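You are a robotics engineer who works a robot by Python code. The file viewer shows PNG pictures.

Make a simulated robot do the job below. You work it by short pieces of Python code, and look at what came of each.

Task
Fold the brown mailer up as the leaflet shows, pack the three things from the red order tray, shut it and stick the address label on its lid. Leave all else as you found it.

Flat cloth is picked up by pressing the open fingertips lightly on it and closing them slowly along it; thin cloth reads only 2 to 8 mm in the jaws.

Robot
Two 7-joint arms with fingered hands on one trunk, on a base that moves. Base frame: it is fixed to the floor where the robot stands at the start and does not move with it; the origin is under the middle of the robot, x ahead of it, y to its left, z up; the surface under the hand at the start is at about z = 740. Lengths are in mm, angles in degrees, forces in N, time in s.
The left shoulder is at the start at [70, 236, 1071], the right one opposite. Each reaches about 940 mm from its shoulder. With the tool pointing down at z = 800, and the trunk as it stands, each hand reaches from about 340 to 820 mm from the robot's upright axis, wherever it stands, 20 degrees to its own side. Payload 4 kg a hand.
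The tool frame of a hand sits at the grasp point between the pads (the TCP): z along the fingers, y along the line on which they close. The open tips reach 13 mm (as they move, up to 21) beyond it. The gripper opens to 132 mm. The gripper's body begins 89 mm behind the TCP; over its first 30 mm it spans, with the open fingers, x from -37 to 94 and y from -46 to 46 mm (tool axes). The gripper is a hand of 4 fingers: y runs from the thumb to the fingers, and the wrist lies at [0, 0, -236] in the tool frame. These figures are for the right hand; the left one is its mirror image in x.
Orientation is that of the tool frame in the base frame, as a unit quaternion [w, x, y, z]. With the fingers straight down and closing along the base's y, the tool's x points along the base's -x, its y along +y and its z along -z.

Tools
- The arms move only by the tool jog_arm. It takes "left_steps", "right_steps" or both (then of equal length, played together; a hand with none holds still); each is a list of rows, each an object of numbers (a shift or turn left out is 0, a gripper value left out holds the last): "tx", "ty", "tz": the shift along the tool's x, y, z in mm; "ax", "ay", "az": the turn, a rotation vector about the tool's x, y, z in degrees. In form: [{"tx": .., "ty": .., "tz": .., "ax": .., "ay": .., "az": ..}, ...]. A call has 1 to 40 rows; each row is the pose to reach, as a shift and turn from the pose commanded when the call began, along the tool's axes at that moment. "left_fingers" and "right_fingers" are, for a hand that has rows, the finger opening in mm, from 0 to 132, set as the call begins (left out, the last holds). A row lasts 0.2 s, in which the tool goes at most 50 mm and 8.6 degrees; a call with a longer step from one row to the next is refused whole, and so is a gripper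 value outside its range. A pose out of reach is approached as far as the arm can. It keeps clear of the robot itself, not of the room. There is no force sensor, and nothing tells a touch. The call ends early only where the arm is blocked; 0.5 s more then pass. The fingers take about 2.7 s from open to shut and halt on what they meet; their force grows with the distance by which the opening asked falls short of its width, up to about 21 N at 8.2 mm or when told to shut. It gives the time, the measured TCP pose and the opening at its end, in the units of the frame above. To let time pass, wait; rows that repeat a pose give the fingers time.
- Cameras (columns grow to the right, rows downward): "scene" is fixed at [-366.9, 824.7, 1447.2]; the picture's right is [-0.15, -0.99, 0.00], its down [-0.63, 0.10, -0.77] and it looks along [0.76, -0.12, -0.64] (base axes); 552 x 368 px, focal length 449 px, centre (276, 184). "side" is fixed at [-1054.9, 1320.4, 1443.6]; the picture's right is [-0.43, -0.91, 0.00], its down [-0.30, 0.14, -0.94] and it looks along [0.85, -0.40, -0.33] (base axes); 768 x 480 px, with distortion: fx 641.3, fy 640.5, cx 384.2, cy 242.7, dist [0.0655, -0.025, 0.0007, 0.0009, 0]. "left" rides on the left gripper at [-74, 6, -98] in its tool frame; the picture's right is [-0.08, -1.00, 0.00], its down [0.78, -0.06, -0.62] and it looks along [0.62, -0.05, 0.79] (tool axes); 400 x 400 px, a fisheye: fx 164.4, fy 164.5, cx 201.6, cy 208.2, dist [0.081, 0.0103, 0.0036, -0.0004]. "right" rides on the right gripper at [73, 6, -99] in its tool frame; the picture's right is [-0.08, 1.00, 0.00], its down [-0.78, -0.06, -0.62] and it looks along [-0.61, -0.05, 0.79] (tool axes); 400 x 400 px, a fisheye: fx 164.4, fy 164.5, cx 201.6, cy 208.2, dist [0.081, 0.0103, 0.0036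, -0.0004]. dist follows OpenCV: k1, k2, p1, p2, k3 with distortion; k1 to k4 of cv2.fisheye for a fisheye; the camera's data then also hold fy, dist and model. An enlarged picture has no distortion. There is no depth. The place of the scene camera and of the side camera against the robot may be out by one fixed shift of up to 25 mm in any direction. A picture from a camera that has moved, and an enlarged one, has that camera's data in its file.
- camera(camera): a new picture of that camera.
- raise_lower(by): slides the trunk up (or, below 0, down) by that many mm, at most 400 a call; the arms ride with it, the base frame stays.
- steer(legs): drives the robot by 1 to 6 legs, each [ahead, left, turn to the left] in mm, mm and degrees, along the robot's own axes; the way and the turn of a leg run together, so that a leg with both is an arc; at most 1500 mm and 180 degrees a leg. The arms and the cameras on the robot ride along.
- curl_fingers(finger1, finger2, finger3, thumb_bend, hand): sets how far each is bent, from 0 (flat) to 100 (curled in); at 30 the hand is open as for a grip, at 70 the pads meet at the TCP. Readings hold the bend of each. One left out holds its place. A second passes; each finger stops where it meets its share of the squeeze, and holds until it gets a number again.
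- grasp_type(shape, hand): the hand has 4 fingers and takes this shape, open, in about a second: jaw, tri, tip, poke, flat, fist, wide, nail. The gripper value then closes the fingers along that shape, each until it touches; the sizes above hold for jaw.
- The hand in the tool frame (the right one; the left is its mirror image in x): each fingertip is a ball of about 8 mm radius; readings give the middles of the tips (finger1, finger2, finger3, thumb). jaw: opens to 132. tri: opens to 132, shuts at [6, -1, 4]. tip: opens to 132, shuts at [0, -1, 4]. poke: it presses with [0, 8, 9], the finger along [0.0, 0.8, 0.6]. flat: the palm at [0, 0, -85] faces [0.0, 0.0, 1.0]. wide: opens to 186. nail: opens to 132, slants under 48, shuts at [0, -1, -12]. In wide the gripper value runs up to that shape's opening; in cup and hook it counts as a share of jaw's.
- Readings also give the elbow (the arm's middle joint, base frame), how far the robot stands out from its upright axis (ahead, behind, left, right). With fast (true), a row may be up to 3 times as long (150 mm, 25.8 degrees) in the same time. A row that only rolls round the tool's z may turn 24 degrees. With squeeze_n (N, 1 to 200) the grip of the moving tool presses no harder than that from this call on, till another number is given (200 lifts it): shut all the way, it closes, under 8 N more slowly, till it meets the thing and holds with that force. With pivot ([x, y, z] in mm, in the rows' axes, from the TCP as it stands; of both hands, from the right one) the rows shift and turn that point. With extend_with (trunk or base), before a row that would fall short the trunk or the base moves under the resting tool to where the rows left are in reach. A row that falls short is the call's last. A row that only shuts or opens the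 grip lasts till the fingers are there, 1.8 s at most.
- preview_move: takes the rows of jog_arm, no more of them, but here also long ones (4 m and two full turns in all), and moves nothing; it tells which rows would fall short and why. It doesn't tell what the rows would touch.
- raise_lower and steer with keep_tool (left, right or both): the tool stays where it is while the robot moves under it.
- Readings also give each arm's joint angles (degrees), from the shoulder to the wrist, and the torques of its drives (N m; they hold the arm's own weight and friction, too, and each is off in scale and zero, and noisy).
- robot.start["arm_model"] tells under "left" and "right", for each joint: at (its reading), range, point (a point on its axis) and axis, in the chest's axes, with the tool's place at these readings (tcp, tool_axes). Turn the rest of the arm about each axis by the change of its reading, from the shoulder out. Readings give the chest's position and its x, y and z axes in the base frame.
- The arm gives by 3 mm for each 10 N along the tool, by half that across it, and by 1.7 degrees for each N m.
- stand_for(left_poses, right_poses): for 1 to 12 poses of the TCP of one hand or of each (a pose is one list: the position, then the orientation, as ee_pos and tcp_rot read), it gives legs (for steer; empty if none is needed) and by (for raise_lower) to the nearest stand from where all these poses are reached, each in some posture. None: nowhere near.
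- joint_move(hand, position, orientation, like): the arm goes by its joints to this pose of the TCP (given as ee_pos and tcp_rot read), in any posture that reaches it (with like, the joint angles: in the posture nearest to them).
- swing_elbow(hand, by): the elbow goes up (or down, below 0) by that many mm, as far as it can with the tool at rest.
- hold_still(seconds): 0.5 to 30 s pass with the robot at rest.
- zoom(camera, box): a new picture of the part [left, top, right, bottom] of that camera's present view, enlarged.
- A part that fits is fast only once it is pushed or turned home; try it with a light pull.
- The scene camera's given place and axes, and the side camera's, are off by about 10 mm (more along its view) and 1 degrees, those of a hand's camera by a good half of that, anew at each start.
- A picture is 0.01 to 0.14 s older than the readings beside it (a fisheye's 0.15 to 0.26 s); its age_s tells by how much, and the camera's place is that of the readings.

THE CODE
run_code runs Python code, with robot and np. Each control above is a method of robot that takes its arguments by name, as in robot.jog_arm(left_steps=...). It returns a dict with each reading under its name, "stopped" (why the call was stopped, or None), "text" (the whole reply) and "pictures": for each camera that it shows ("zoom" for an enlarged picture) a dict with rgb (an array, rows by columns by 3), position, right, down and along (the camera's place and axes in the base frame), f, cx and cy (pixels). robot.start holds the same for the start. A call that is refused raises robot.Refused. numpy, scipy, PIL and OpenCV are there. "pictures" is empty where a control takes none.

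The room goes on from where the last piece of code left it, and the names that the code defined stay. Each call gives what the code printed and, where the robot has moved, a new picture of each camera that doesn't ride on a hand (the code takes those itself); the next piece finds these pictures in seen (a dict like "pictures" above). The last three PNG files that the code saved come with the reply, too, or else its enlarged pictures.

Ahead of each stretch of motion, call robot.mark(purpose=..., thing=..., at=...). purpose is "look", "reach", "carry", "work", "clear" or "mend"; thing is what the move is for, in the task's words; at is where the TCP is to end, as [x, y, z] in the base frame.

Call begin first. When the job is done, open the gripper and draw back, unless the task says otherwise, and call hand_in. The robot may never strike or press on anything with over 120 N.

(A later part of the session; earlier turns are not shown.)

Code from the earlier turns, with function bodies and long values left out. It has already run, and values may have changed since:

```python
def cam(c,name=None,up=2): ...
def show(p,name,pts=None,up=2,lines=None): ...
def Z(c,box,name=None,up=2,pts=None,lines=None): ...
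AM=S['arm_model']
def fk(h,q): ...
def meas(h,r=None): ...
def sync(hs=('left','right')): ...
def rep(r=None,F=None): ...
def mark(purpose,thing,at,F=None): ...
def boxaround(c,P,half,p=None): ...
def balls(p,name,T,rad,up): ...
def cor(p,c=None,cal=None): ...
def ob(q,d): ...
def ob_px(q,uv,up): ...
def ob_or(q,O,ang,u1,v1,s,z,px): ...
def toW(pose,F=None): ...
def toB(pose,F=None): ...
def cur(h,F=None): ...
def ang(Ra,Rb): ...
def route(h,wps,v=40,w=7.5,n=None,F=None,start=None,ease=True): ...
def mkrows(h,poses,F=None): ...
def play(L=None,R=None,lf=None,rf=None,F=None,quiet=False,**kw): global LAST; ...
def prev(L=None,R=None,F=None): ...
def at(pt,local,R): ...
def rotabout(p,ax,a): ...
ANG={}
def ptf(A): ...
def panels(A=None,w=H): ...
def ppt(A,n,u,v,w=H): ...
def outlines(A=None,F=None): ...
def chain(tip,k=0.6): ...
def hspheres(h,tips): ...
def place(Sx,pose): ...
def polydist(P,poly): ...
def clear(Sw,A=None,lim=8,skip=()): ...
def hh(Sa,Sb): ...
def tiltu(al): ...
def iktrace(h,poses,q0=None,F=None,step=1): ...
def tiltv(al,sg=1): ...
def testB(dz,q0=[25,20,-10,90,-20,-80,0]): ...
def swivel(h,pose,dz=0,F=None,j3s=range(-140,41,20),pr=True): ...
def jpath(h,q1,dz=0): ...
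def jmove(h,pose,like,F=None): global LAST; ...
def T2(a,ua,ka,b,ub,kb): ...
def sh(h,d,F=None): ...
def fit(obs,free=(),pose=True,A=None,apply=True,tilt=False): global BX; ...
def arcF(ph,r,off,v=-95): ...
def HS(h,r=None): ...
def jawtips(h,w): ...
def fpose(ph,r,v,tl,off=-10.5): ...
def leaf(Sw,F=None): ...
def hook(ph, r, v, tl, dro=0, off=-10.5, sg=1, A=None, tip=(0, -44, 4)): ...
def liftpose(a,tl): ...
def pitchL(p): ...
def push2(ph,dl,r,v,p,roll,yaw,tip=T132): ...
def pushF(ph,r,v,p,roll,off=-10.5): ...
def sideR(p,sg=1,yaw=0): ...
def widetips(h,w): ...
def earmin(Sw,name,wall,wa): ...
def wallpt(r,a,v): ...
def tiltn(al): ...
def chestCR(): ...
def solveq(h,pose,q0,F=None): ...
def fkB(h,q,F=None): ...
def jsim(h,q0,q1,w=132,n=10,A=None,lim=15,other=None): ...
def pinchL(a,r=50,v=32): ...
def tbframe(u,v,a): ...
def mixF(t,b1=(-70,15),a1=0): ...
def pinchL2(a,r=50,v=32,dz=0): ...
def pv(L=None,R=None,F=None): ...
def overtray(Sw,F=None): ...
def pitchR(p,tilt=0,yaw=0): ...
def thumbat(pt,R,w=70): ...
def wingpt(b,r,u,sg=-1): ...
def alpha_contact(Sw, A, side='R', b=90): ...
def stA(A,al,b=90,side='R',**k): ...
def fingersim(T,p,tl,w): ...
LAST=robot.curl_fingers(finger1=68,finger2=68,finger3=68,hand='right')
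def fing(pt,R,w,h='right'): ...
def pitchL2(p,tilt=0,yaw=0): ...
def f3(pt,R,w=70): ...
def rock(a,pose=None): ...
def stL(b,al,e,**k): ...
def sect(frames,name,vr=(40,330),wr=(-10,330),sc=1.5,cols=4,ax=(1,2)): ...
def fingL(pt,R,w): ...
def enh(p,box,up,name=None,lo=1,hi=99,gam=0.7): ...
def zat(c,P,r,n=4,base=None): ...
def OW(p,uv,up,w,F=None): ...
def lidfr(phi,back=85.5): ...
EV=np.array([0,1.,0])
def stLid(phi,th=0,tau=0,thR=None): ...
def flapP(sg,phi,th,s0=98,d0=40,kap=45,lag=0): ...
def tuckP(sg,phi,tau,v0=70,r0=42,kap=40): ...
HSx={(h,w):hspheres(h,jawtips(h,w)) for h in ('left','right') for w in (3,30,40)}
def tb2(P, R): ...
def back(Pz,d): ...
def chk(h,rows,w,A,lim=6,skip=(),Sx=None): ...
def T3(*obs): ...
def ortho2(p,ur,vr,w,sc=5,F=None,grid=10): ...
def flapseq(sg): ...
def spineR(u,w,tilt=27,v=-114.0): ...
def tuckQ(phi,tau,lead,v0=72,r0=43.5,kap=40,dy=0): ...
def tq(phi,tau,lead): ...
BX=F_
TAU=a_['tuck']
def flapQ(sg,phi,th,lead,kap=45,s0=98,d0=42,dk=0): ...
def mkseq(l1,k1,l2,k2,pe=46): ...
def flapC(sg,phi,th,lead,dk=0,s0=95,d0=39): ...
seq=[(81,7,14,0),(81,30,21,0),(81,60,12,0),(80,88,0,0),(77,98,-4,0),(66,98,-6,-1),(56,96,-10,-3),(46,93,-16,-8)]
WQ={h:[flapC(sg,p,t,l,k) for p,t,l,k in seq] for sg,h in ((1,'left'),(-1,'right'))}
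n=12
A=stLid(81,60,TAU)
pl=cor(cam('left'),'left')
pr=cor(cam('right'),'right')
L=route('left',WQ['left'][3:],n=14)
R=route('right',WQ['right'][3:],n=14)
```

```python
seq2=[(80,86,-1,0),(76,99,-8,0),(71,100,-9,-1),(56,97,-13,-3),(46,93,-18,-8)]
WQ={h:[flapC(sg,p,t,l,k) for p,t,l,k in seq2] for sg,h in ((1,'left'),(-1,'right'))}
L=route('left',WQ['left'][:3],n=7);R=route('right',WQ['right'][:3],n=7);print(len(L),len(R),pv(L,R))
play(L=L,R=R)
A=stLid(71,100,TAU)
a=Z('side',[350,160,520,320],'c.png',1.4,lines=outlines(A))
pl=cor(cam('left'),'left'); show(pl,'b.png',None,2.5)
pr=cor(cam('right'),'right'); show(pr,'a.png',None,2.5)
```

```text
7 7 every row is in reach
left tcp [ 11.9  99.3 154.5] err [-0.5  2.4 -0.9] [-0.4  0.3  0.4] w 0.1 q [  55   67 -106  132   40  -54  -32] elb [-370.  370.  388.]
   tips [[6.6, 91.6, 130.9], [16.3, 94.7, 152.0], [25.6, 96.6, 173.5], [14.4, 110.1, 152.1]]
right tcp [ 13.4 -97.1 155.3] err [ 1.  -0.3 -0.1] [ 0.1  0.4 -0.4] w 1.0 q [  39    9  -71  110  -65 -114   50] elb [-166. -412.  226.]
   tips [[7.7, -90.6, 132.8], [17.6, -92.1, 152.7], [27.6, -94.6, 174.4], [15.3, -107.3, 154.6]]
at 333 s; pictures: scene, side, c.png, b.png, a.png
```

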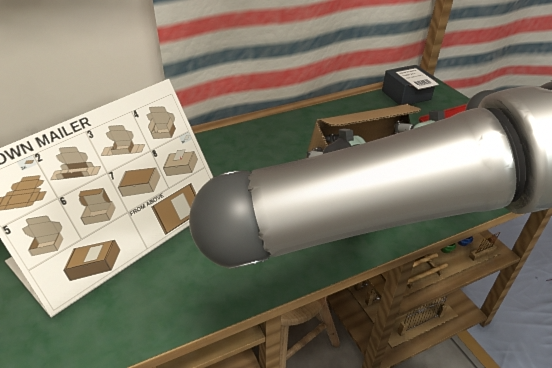

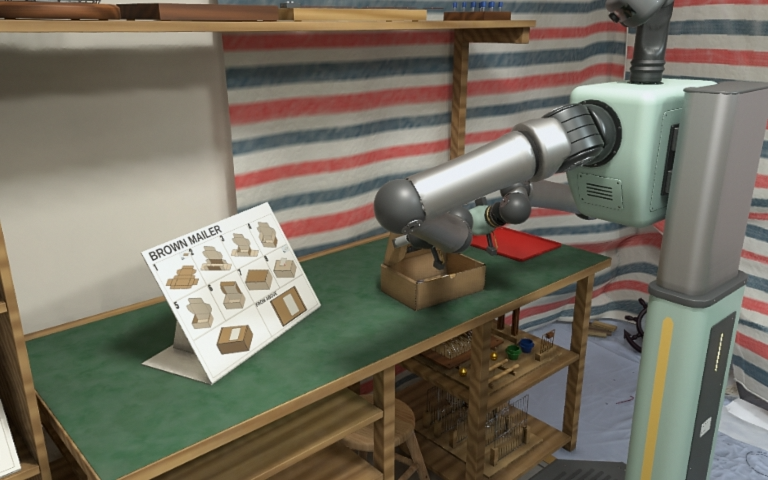

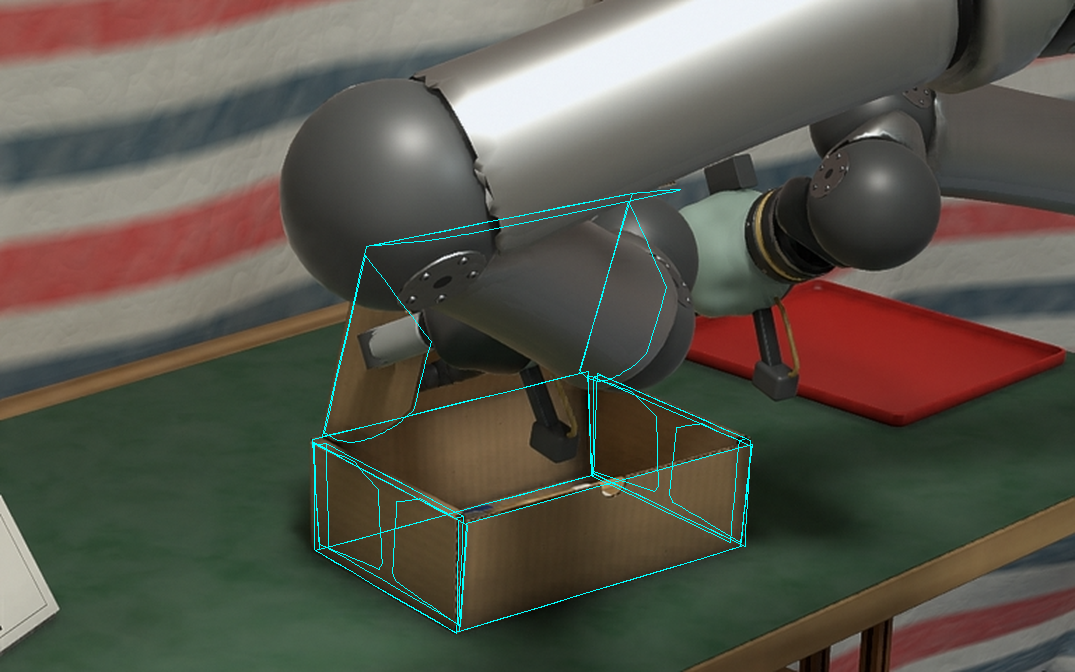

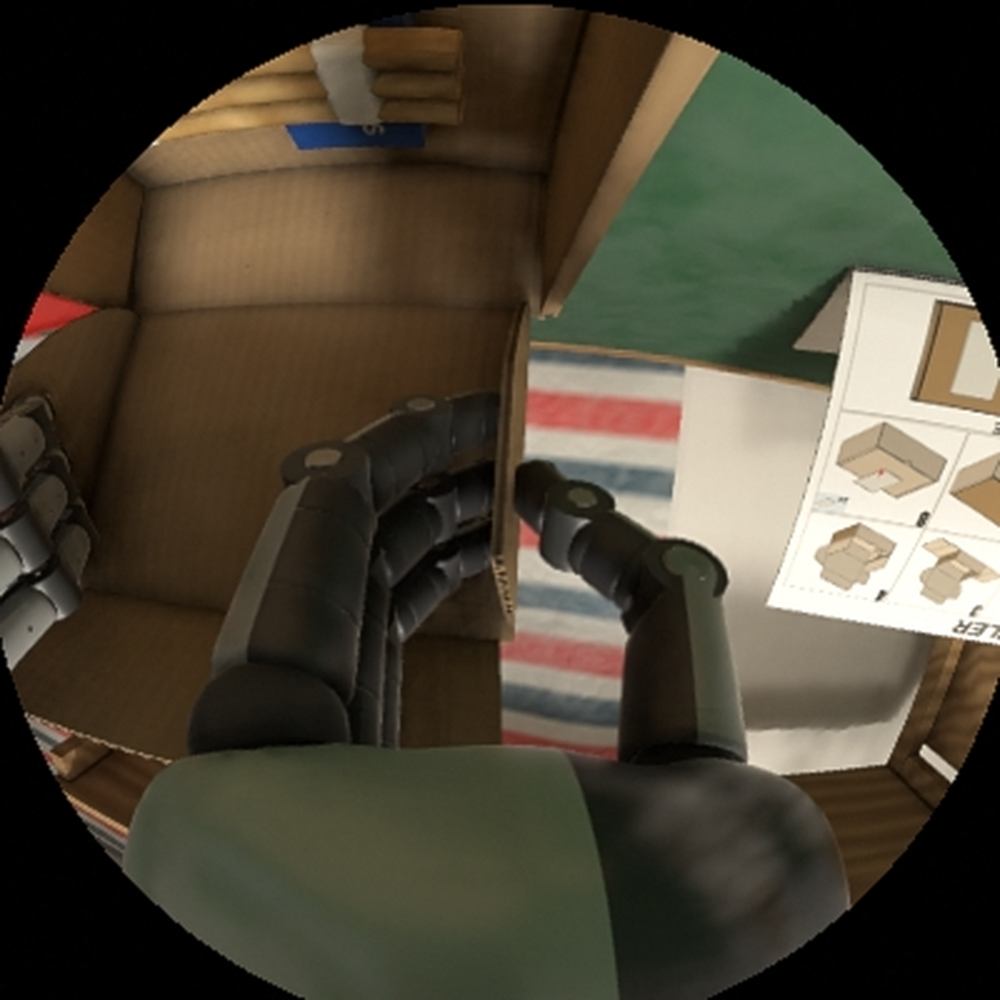

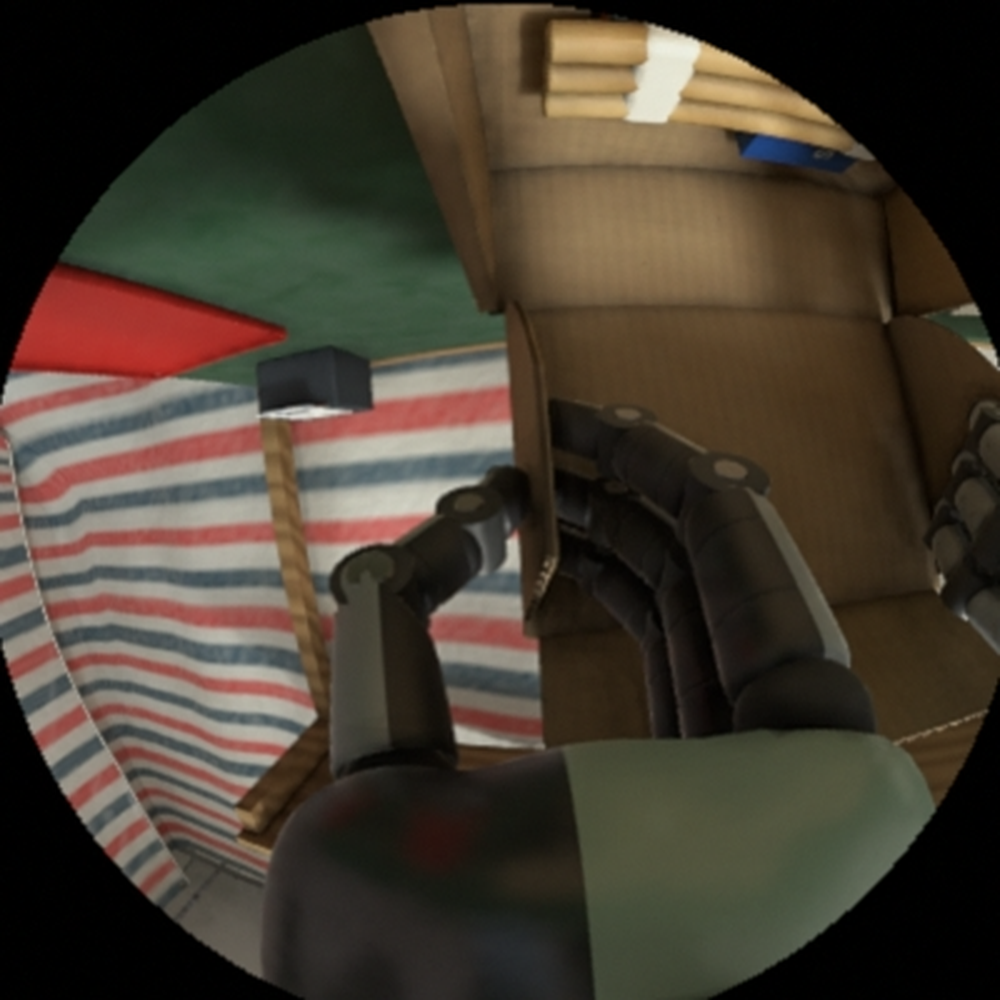

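```python
L=route('left',WQ['left'][3:],n=7);R=route('right',WQ['right'][3:],n=7);t=pv(L,R);print(t)
chk('left',L,3,lambda i:stLid(71-25*(i+1)/7,96,TAU),9,skip=('dustL','lid'))
if 'every row' in t:
    mark('work','lid of the mailer',WQ['left'][-1][0])
    play(L=L,R=R)
A=stLid(46,93,TAU)
a=Z('side',[350,160,520,320],'c.png',1.4,lines=outlines(A))
pl=cor(cam('left'),'left'); show(pl,'b.png',None,2)
pr=cor(cam('right'),'right'); show(pr,'a.png',None,2)
```

```text
every row is in reach
left tcp [-14.5 105.7 117.6] err [ 0.7  3.3 -0.1] [-0.6 -0.2  0.5] w 0.0 q [  43   64 -113  118   65  -18  -53] elb [-386.  360.  349.]
   tips [[-12.7, 100.1, 92.5], [-10.5, 100.6, 115.7], [-8.9, 99.5, 139.1], [-9.3, 115.9, 118.1]]
right tcp [ -14.2 -104.7  119.5] err [ 1.  -2.2  1.8] [ 0.7 -0.6 -0.6] w 1.1 q [  63    7 -117  108  -48 -116   63] elb [ -90. -393.  321.]
   tips [[-12.4, -100.8, 95.1], [-10.7, -100.2, 117.1], [-9.3, -99.1, 140.1], [-10.3, -114.0, 121.3]]
at 335 s; pictures: scene, side, c.png, b.png, a.png
```

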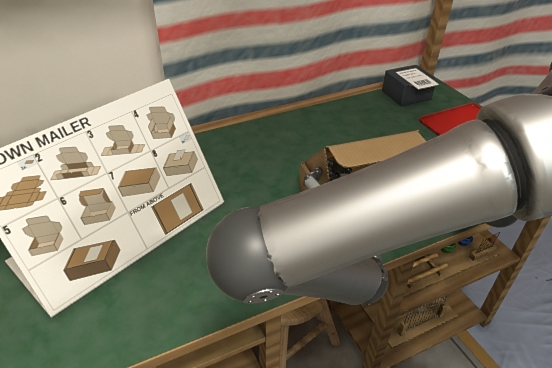

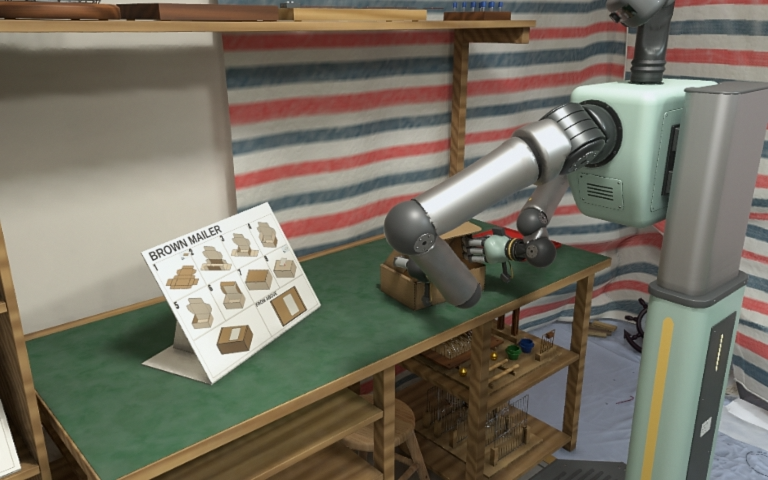

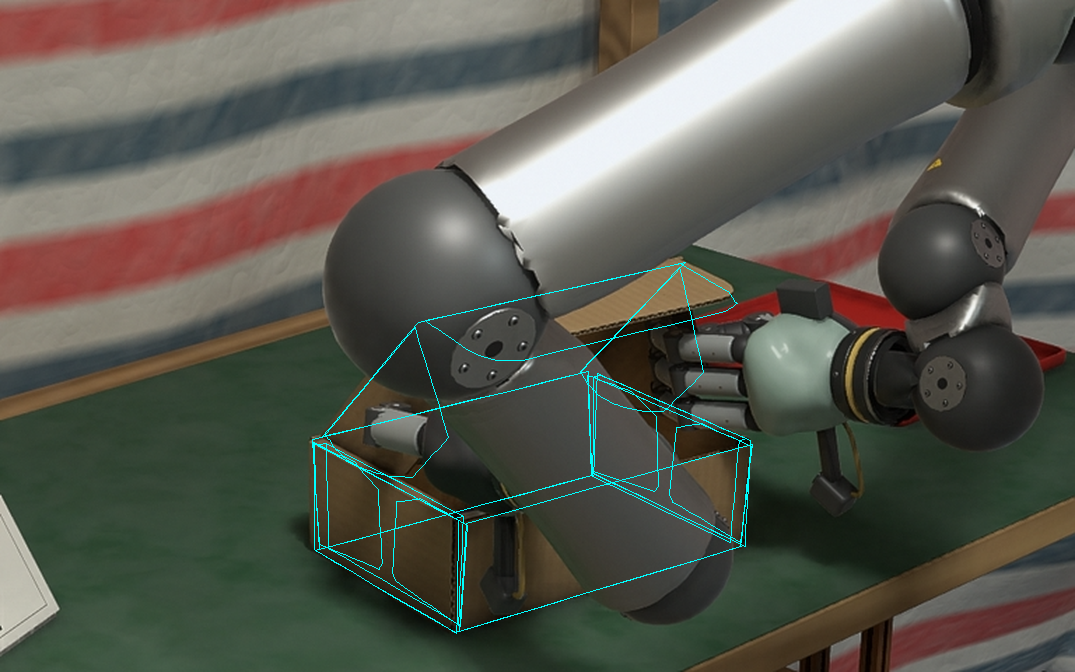

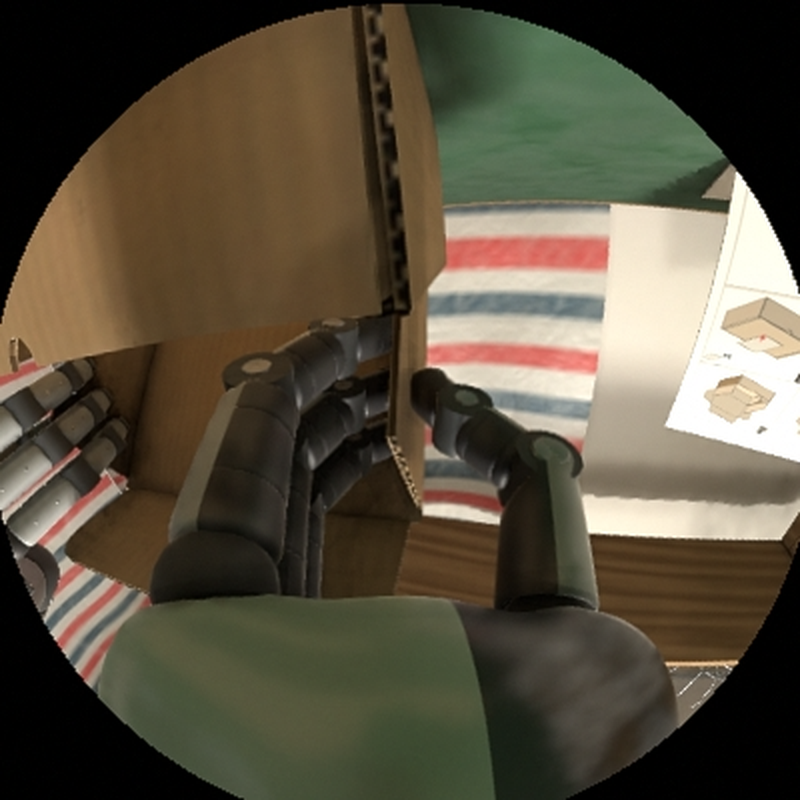

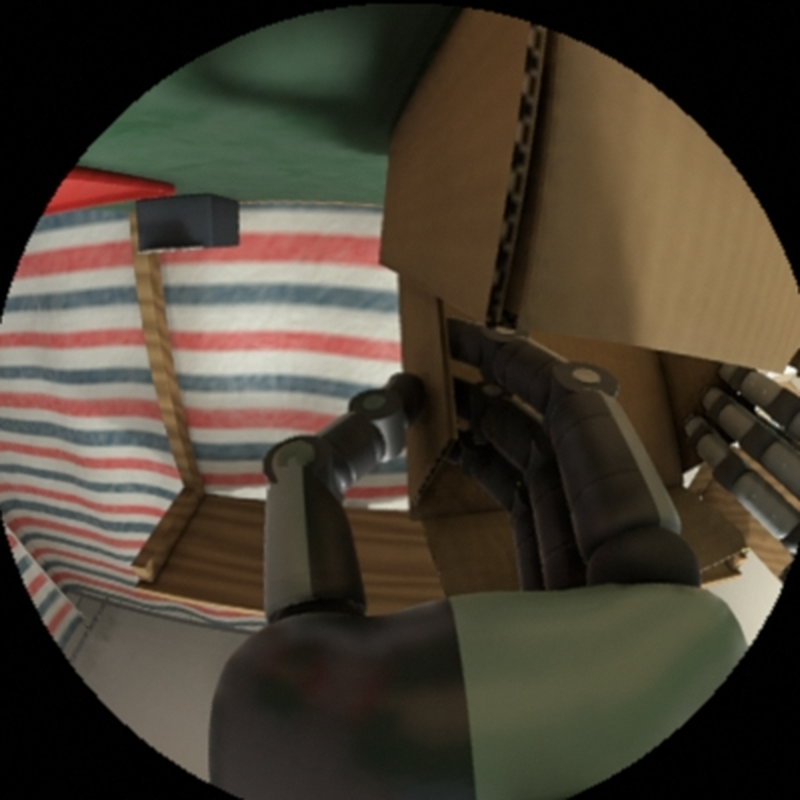

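```python
def lidpt(phi,s,v,off=9.5):
    H_,el,en=lidfr(phi,ANG['back']);return H_+s*el+v*EV-off*en
def f1R(pt,R,w): return at(pt,(23,w/2+8,5),R)
def f1L(pt,R,w): return at(pt,(-23,w/2+8,5),R)
A=stLid(46,91,TAU);WR=44
c=cur('right');print(c[0].round(0),c[1][:,2].round(2))
RT=pitchR(90,6,0);top=f1R(lidpt(46,80,-25,12),RT,WR);print(top[0].round(0))
Rw=[(c[0]-18*c[1][:,2]+(0,-3,1),c[1]),(np.array([-76,-135,124.]),pitchR(90,80,22)),(np.array([-85,-190,150.]),pitchR(85,64,20)),(np.array([-45,-195,205.]),pitchR(85,40,12)),(np.array([30,-120,200.]),pitchR(88,16,4)),(top[0]+(6,-6,22),RT),top]
R=[c]+route('right',Rw,v=36,w=7.5)
print(len(R),pv(None,R));chk('right',R[2:],WR,A,7)
iktrace('right',R,step=3)
SLn=place(HSx['left',3],cur('left'));print([hh(place(HSx['right',40],p),SLn) for p in R[::3]])
```

```text
[ -15. -102.  118.] [ 0.97  0.16 -0.17]
[ 59. -55. 149.]
17 right hand would fall short: row 8, 9, 10, 11, 12, 13, 14, 15, 16, 17 (row 8: joint 4 at its end (1 is at the shoulder); short by 15.0 mm and 5.0 degrees; another posture of the arm reaches the last pose; with extend_with the robo
  right 14 [ 59. -55. 149.] {'lid': ('tip1', 2.5)}
0 e0.0 m1 [  66    5 -120  107  -40 -114   56] [ -82. -393.  327.]
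3 e1.0 m0 [  83   -6 -147  121   -6 -115   58] [ -65. -334.  416.]
6 e0.0 m2 [  65   32 -106  142  -54  -98   60] [ -96. -554.  341.]
9 e0.0 m3 [  11   17  -42  141   -6 -104  -44] [-294. -500.  154.]
12 e23.8 m0 [  23   -4  -35  113    0 -115  -53] [-239. -367.  176.]
15 e10.2 m0 [  37  -18  -30   80    0 -115  -48] [-195. -281.  238.]
16 e2.6 m0 [  35  -18  -31   81    0 -115  -48] [-200. -283.  233.]
[('f3', 'f3', 98.2), ('f3', 'f3', 140.3), ('f3', 'f3', 205.8), ('f2', 'f3', 214.2), ('f1', 'f3', 157.9), ('f1', 'f3', 97.4)]
at 335 s; pictures: scene, side
```

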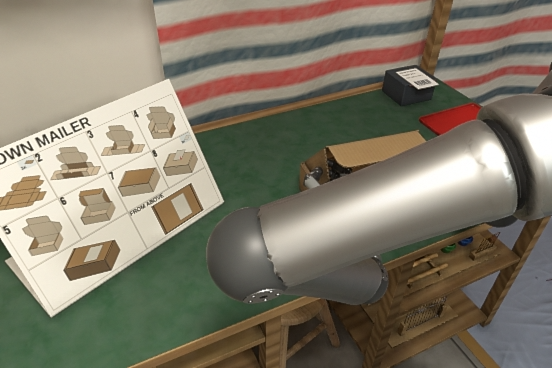

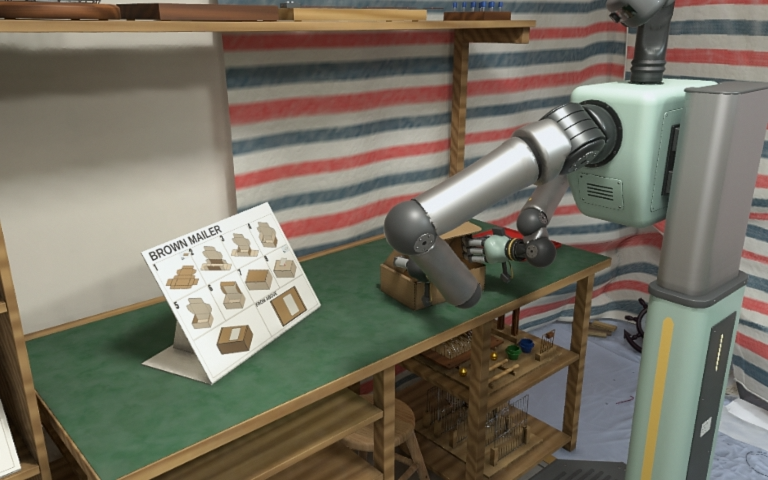

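```python
opts={
'a':[(np.array([-72,-132,122.]),pitchR(90,80,20)),(np.array([-62,-185,122.]),pitchR(90,66,12)),(np.array([-5,-205,128.]),pitchR(90,42,4)),(np.array([45,-175,165.]),pitchR(90,18,0)),(np.array([62,-100,178.]),pitchR(90,9,0))],
'b':[(np.array([-72,-132,122.]),pitchR(90,80,22)),(np.array([-55,-190,118.]),pitchR(80,64,18)),(np.array([10,-205,125.]),pitchR(78,36,8)),(np.array([55,-170,165.]),pitchR(84,14,0)),(np.array([64,-100,176.]),pitchR(90,8,0))]}
RS={}
for k,W in opts.items():
    Rw=[(c[0]-18*c[1][:,2]+(0,-3,1),c[1])]+W+[(top[0]+(3,-5,16),RT),top]
    R=[c]+route('right',Rw,v=36,w=7.5);RS[k]=R
    print(k,len(R),pv(None,R));chk('right',R[2:],WR,A,7)
iktrace('right',RS['a'],step=3)
```

```text
a 18 right hand would fall short: row 14, 15, 16, 17, 18 (row 14: joint 6 at its end (1 is at the shoulder); short by 26.0 mm and 5.0 degrees; another posture of the arm reaches the last pose; with extend_with the robot looks for a pla
  right 15 [ 59. -55. 149.] {'lid': ('tip1', 2.5)}
b 19 right hand would fall short: row 9, 10, 11, 12 (row 9: joint 3 at its end (1 is at the shoulder); short by 13.0 mm and 5.0 degrees; another posture of the arm reaches the last pose; with extend_with the robot looks for a place fro
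  right 16 [ 59. -55. 149.] {'lid': ('tip1', 2.5)}
0 e0.0 m1 [  66    5 -120  107  -40 -114   56] [ -82. -393.  327.]
3 e2.1 m0 [  83   -7 -147  120   -4 -115   57] [ -65. -333.  414.]
6 e0.0 m8 [  57   28 -104  131  -45 -107   53] [-112. -530.  298.]
9 e0.0 m16 [ 26  29 -60 128  -9 -98 -15] [-222. -554.  202.]
12 e5.5 m0 [  23    1  -34  112    0 -115  -50] [-237. -400.  171.]
15 e22.5 m0 [  34  -15  -30   87    0 -115  -49] [-199. -300.  224.]
17 e2.6 m0 [  35  -18  -31   81    0 -115  -48] [-200. -283.  233.]
at 335 s; pictures: scene, side
```

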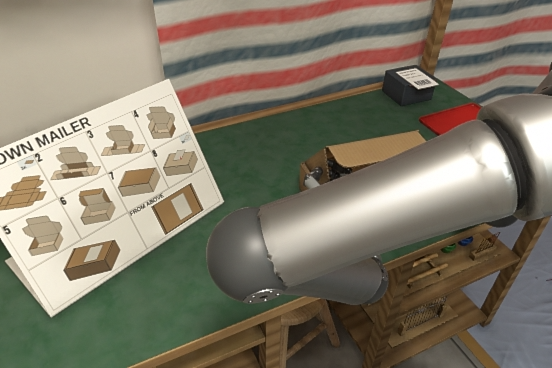

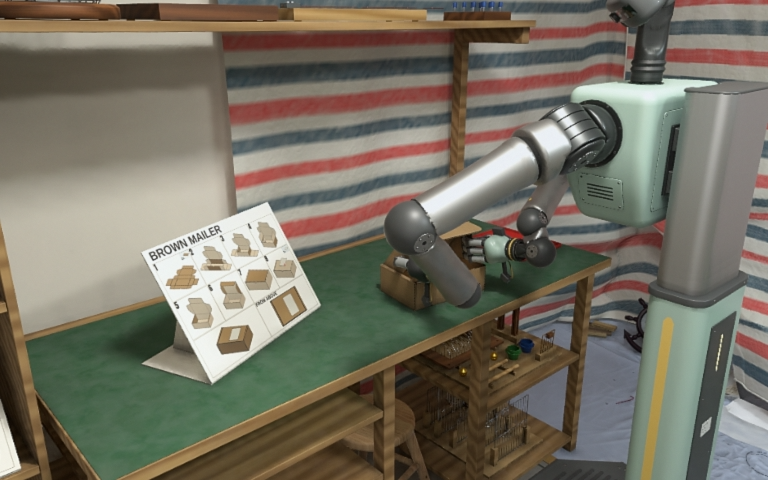

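```python
qn=np.array(LAST['right_joint angles'])
above=(top[0]+(3,-5,25),RT)
q2,e2=solveq('right',above,[88,-8,-117,75,-60,0,80]);print(q2.round(0),e2)
for out in [(np.array([-74,-150,122.]),pitchR(90,80,20)),(np.array([-60,-190,125.]),pitchR(80,70,25)),(np.array([-50,-195,130.]),pitchR(70,60,30))]:
    q1,e1=solveq('right',out,qn);print('out',q1.round(0),round(e1,1))
    jsim('right',q1,q2,w=WR,n=6,A=A,lim=12)
```

```text
[ 102.   -7. -110.   70.  -74.   12.   84.] 0.00256660091140169
out [  83.   -3. -147.  123.  -13. -115.   65.] 6.9
0.0 [ -70. -148.  122.] [ 0.92  0.34 -0.19] {} 
0.2 [-27. -83.  95.] [ 0.85  0.43 -0.31] {'front': ('f1', -4.6), 'sideR': ('th', 9.4), 'spineR': ('thtip', 7.9), 'innerR': ('thtip', 7.9), 'dustR': ('thtip', -6.9)} 
0.3 [ 20. -43.  80.] [ 0.78  0.42 -0.47] {'front': ('cam', -2.9), 'tuck': ('body', -3.6), 'earFR': ('cam', -0.1), 'sideR': ('cam', 4.8), 'spineR': ('cam', 8.2), 'innerR': ('cam', 6.2), 'dustR': ('th', -13.1)} 
0.5 [ 62. -29.  78.] [ 0.7   0.32 -0.64] {'front': ('cam', 2.6), 'back': ('thtip', -6.2), 'lid': ('body', -25.5), 'tuck': ('body', -30.7), 'earFR': ('cam', 11.1), 'spineR': ('cam', 7.3), 'innerR': ('cam', 7.3), 'dustR': ('body', -8.2)} 
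0.7 [ 89. -36.  93.] [ 0.58  0.18 -0.79] {'back': ('tip2', 1.7), 'lid': ('body', -15.0), 'tuck': ('body', -1.6), 'dustR': ('cam', 8.4)} 
0.8 [ 90. -51. 124.] [ 0.38  0.05 -0.92] {'lid': ('cam', -7.8), 'tuck': ('cam', -7.9)} 
1.0 [ 62. -60. 174.] [ 0.1   0.   -0.99] {} 
out [  89.    6. -145.  132.  -65. -105.  111.] 0.0
0.0 [ -60. -190.  125.] [ 0.77  0.55 -0.34] {} 
0.2 [   5. -177.   99.] [ 0.82  0.37 -0.44] {} 
0.3 [  58. -168.   89.] [ 0.81  0.18 -0.55] {'lid': ('f3', 4.4), 'earBR': ('f2', 8.6), 'sideR': ('f1', 5.0), 'spineR': ('f1', 5.0), 'innerR': ('f2', 10.8), 'dustR': ('f3', 2.0)} 
0.5 [  91. -157.   92.] [ 0.74  0.01 -0.67] {'back': ('f2', 2.2), 'lid': ('f2', -10.8), 'earBR': ('f1', -4.9), 'sideR': ('f1', -7.7), 'spineR': ('f1', -7.5), 'innerR': ('f1', -3.0), 'dustR': ('f2', -11.0)} 
0.7 [ 101. -138.  105.] [ 0.58 -0.09 -0.81] {'back': ('tip1', -2.5), 'lid': ('f1', -7.4), 'earBR': ('tip1', -0.1), 'sideR': ('tip1', 0.4), 'spineR': ('tip1', 2.0), 'innerR': ('tip1', 2.2), 'dustR': ('f1', -6.7)} 
0.8 [  90. -106.  131.] [ 0.37 -0.09 -0.93] {'lid': ('cam', 1.0), 'tuck': ('cam', 1.0), 'dustR': ('cam', 8.4)} 
1.0 [ 62. -60. 174.] [ 0.1   0.   -0.99] {} 
out [  95.   -2. -147.  137.  -84.  -99.  137.] 48.8
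0.0 [ -77. -184.  141.] [ 0.63  0.63 -0.45] {} 
0.2 [  -1. -181.  125.] [ 0.79  0.39 -0.48] {} 
0.3 [  55. -181.  119.] [ 0.83  0.15 -0.53] {} 
0.5 [  85. -176.  118.] [ 0.77 -0.06 -0.64] {'lid': ('f2', 8.0), 'dustR': ('f2', 8.6)} 
0.7 [  92. -155.  122.] [ 0.6  -0.17 -0.78] {'lid': ('f1', -1.1), 'dustR': ('f1', -1.0)} 
0.8 [  82. -116.  138.] [ 0.37 -0.15 -0.92] {'lid': ('tip1', 6.2), 'tuck': ('cam', 7.3)} 
1.0 [ 62. -60. 174.] [ 0.1   0.   -0.99] {}
at 335 s; pictures: none, as the robot has not moved
```

```python
out=(np.array([-60,-190,125.]),pitchR(84,70,20))
q1,e1=solveq('right',out,qn);print(q1.round(0),e1)
def jR(t): return fkB('right',q1*(1-t)+q2*t)
for t in (.2,.4,.6,.8): print(t,jR(t)[0].round(0),jR(t)[1][:,2].round(2))
for nm,off in (('a',[(-5,-20,8),(-8,-32,22),(-8,-32,38),(-4,-18,40)]),('b',[(0,-12,4),(0,-28,16),(0,-30,34),(0,-16,38)])):
    Rw=[(c[0]-18*c[1][:,2]+(0,-3,1),c[1]),(np.array([-72,-134,122.]),pitchR(90,80,20)),out]+[(jR(t)[0]+o,jR(t)[1]) for t,o in zip((.2,.4,.6,.8),off)]+[above,top]
    R=[c]+route('right',Rw,v=36,w=7.5);RS[nm]=R
    print(nm,len(R),pv(None,R));chk('right',R[2:],WR,A,8)
iktrace('right',RS['b'],step=2)
```

```text
[  79.   16. -132.  132.  -58. -106.   90.] 0.010750971639896887
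0.2 [   5. -165.   86.] [ 0.81  0.3  -0.51]
0.4 [  59. -148.   74.] [ 0.73  0.14 -0.66]
0.6 [  89. -131.   86.] [ 0.59  0.01 -0.81]
0.8 [  89. -104.  119.] [ 0.38 -0.05 -0.93]
a 18 every row is in reach
  right 8 [  73. -172.  110.] {'lid': ('f2', 5.6), 'dustR': ('f2', 6.4)}
  right 9 [  82. -160.  127.] {'lid': ('f1', -1.5), 'dustR': ('f1', -0.9)}
  right 15 [ 59. -55. 149.] {'lid': ('tip1', 2.5)}
b 18 every row is in reach
  right 7 [  62. -176.   90.] {'lid': ('f3', 7.0), 'dustR': ('f3', 7.7)}
  right 8 [  81. -170.  103.] {'lid': ('f2', 4.5), 'dustR': ('f2', 5.3)}
  right 9 [  89. -159.  122.] {'lid': ('f1', -1.1), 'dustR': ('f1', -0.6)}
  right 15 [ 59. -55. 149.] {'lid': ('tip1', 2.5)}
0 e0.0 m1 [  66    5 -120  107  -40 -114   56] [ -82. -393.  327.]
2 e0.5 m0 [  80   -4 -142  116   -2 -115   45] [ -66. -343.  397.]
4 e0.0 m1 [  72   14 -128  126  -53 -114   81] [ -67. -448.  356.]
6 e0.0 m17 [  82   16 -130  127  -57  -95   86] [ -51. -460.  413.]
8 e0.0 m25 [  75   28 -112  119  -41  -77   48] [ -70. -526.  385.]
10 e0.0 m27 [ 28  21 -55 111  -9 -88 -34] [-206. -510.  196.]
12 e0.0 m11 [  32    6  -49  102   13 -104  -59] [-189. -419.  198.]
14 e0.0 m0 [  39   -6  -44   89   20 -115  -63] [-171. -341.  229.]
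16 e13.3 m0 [  36  -18  -30   81    0 -115  -48] [-196. -281.  237.]
17 e2.6 m0 [  35  -18  -31   81    0 -115  -48] [-200. -283.  233.]
at 335 s; pictures: scene, side
```

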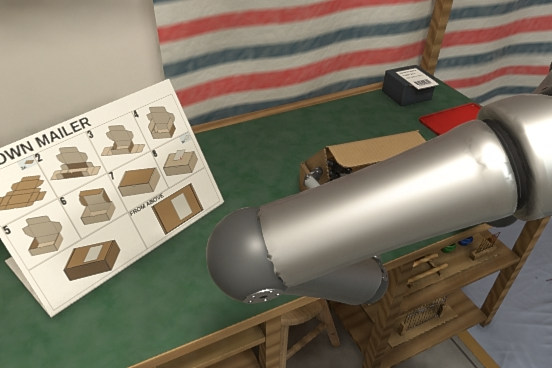

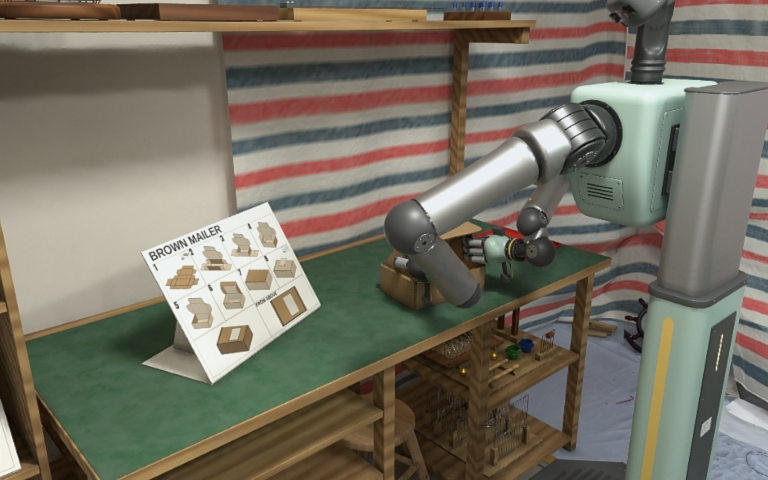

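```python
off=[(-3,-20,6),(-2,-44,20),(2,-48,44),(2,-24,52)]
Rw=[(c[0]-18*c[1][:,2]+(0,-3,1),c[1]),(np.array([-72,-134,122.]),pitchR(90,80,20)),out]+[(jR(t)[0]+o,jR(t)[1]) for t,o in zip((.2,.4,.6,.8),off)]+[above]
R=[c]+route('right',Rw,v=36,w=7.5)
t=pv(None,R+[top]);print(len(R),t);chk('right',R[2:],WR,A,9)
print([overtray(place(HSx['right',40],p)) for p in R])
bad=any(clear(place(HSx['right',40],p),A,5) for p in R[3:])
if 'every row' in t and not bad:
    mark('reach','top of the lid',top[0])
    play(R=R,rf=WR)
a=Z('side',[350,160,520,320],'c.png',1.4,lines=outlines(A))
pr=cor(cam('right'),'right'); show(pr,'a.png',None,2.5,outlines(A))
```

```text
17 every row is in reach
[None, None, None, None, None, None, None, None, None, None, None, None, None, None, None, None, None]
left tcp [-14.3 104.1 118.2] err [1.  1.6 0.5] [-0.9 -0.1  0.3] w 0.7 q [  43   64 -113  118   64  -18  -53] elb [-386.  360.  349.]
   tips [[-13.3, 98.5, 93.5], [-10.3, 98.9, 116.4], [-7.8, 95.7, 138.7], [-9.9, 112.4, 119.1]]
right tcp [ -62.6 -126.7  122.1] err [-124.7  -66.7  -52.2] [  9.1 -73.5  17.3] w 44.3 q [  83   -6 -148  120   -4 -116   57] elb [ -67. -324.  418.]
   tips [[-70.5, -99.1, 97.3], [-67.2, -97.6, 119.8], [-62.3, -94.6, 142.4], [-49.5, -155.8, 123.8]]
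at 338 s; pictures: scene, side, c.png, a.png
```

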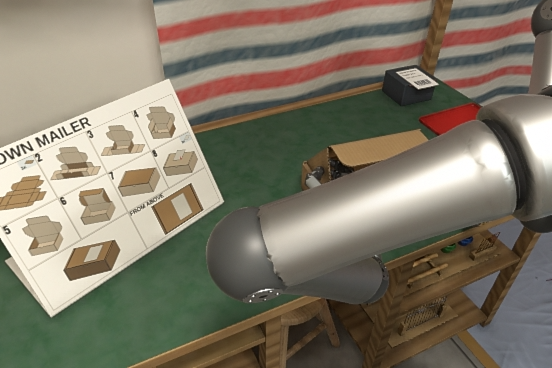

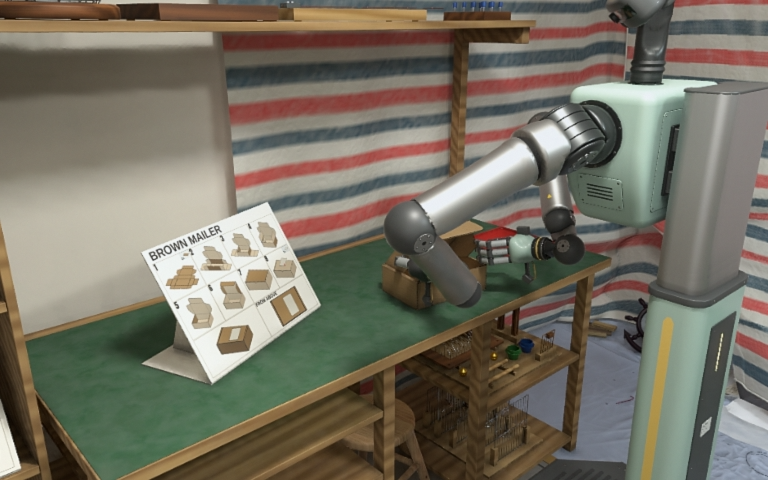

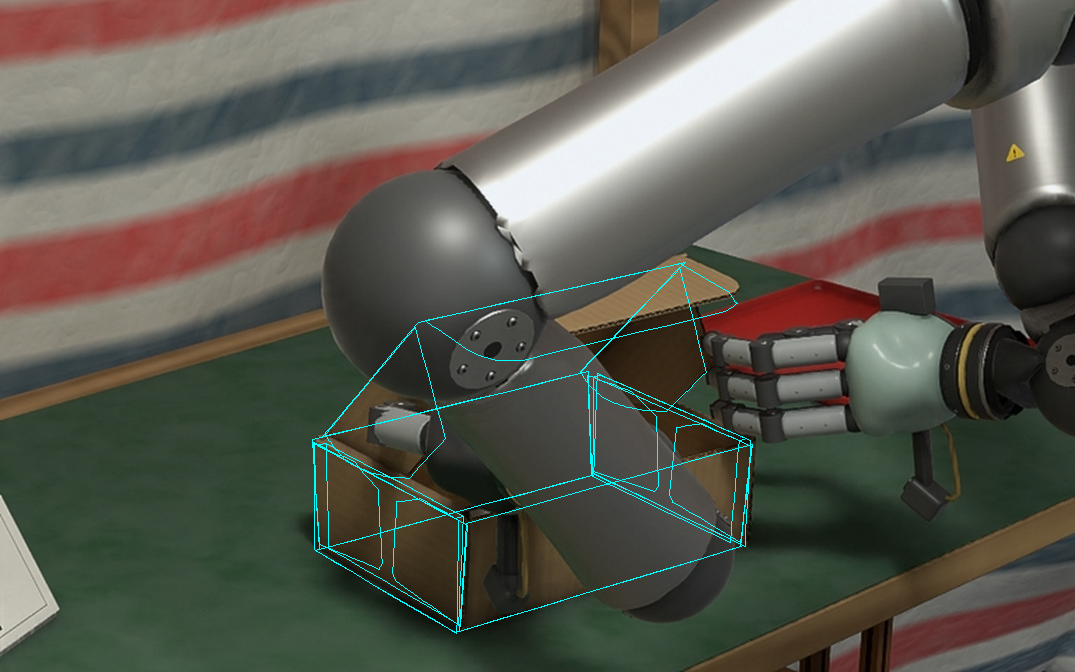

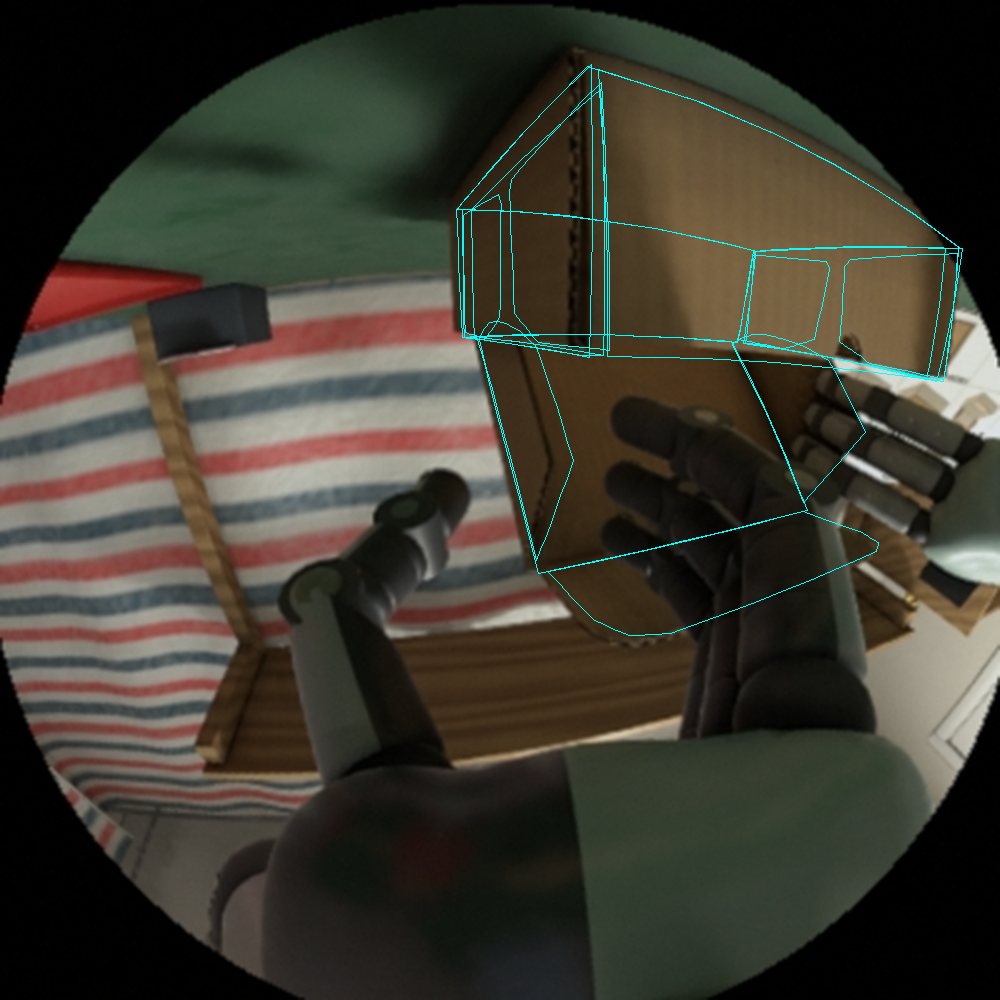

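```python
print(LAST['text'][:900])
z=zat('right',BX.w((30,-110,90)),45,n=2);enh(z,(0,0,400,400),2.5,'a.png')
sc=Z('scene',[280,110,440,215],'b.png',1.8)
```

```text
clock: 337.9
left_ee_pos: [340.8, 609.3, 860.2]
left_tcp_rot: [-0.055, 0.761, -0.063, 0.643]
left_gripper_width: 0.7
left_shape: wide
left_bend: [69.0, 71.0, 72.0, 69.0]
left_fingertips: [[-22.9, 9.3, 5.9], [-0.3, 4.6, 5.0], [22.4, 3.6, 4.2], [-0.2, -9.0, 2.8]]
left_joint angles: [42.8, 64.1, -113.3, 118.4, 64.3, -18.4, -53.4]
left_joint torques: [9.86, 7.3, 2.25, 6.47, 0.04, 0.44, -0.22]
left_elbow: [-66.4, 803.1, 1090.7]
right_ee_pos: [329.6, 373.8, 864.1]
right_tcp_rot: [0.627, -0.196, 0.742, 0.131]
right_gripper_width: 44.3
right_shape: jaw
right_bend: [57.0, 57.0, 57.0, 56.0]
right_fingertips: [[22.8, 29.9, 5.2], [0.0, 29.1, 4.7], [-23.3, 29.3, 6.2], [-0.6, -31.8, 3.4]]
right_joint angles: [83.0, -5.7, -147.6, 120.4, -4.1, -115.5, 57.0]
right_joint torques: [13.25, -0.17, 4.1, 1.79, 0.43, -0.71, -0.01]
right_elbow: [356.4, 178.4, 1160.2]
right hand out of reach, approached as far as
at 338 s; pictures: a.png, b.png
```

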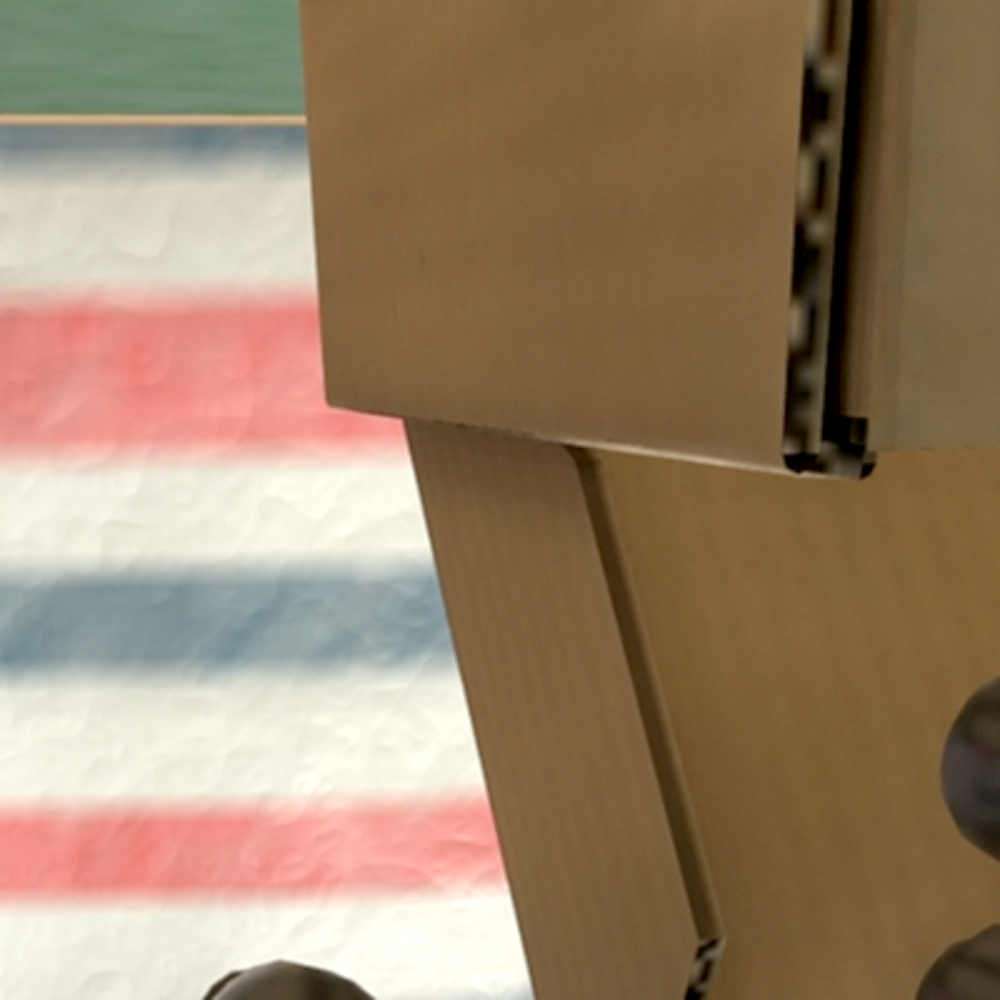

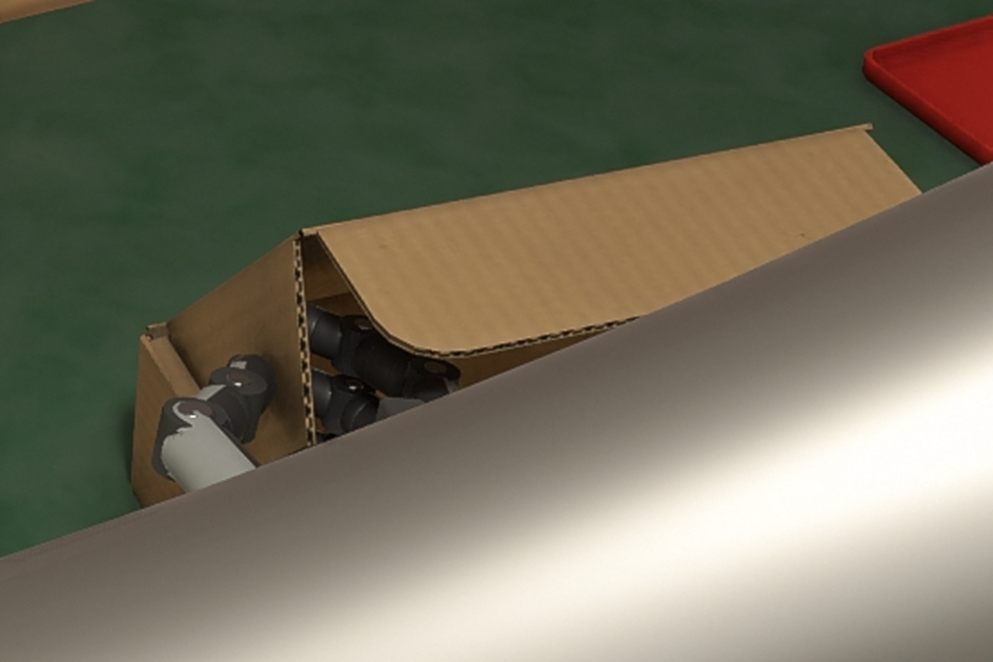

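```python
sync(('right',))
obs=[(pr,(577,48),2.5,'base',(-77,-118,0.5)),(pr,(450,205),2.5,'base',(77,-118,0.5)),(z,(328,404),2.5,'sideR',(77.4,-192.2,0)),(z,(790,468),2.5,'sideR',(-77.4,-192.2,0)),(z,(708,941),2.5,'dustR',(270,-172,1.5)),(pr,(527,572),2.5,'lid',(300,-107,1.5)),
(sc,(303,232),1.8,'lid',(300,107,1)),(sc,(871,125),1.8,'lid',(300,-107,1)),(sc,(141,337),1.8,'sideL',(77.4,192.2,0.5)),(sc,(133,490),1.8,'base',(77,118,0.5)),(sc,(450,356),1.8,'tuck',(369,80,1.5)),(a,(466,630),1.4,'base',(-77,117.8,0.5)),(a,(323,548),1.4,'base',(77,117.8,0.5)),(a,(322,440),1.4,'sideL',(77.4,192.2,0.5))]
F_,a_=fit(obs,free=('lid','tuck','dustR'),A=stLid(48,90,TAU),apply=False)
print(180-ANG['back']-a_['lid'])
show(pr,'a.png',None,2.5,outlines(a_,F_));show(sc,'b.png',None,1.8,outlines(a_,F_))
```

```text
res [2.5 1.8 3.6 2.5 2.5 2.2 1.5 0.9 1.  1.1 4.4 3.6 2.3 3. ]
box in table frame [-19.2  49.8   0. ] -7.78  {'lid': 48.3, 'tuck': 53.4, 'dustR': 88.1}
47.54209838032797
at 338 s; pictures: a.png, b.png
```

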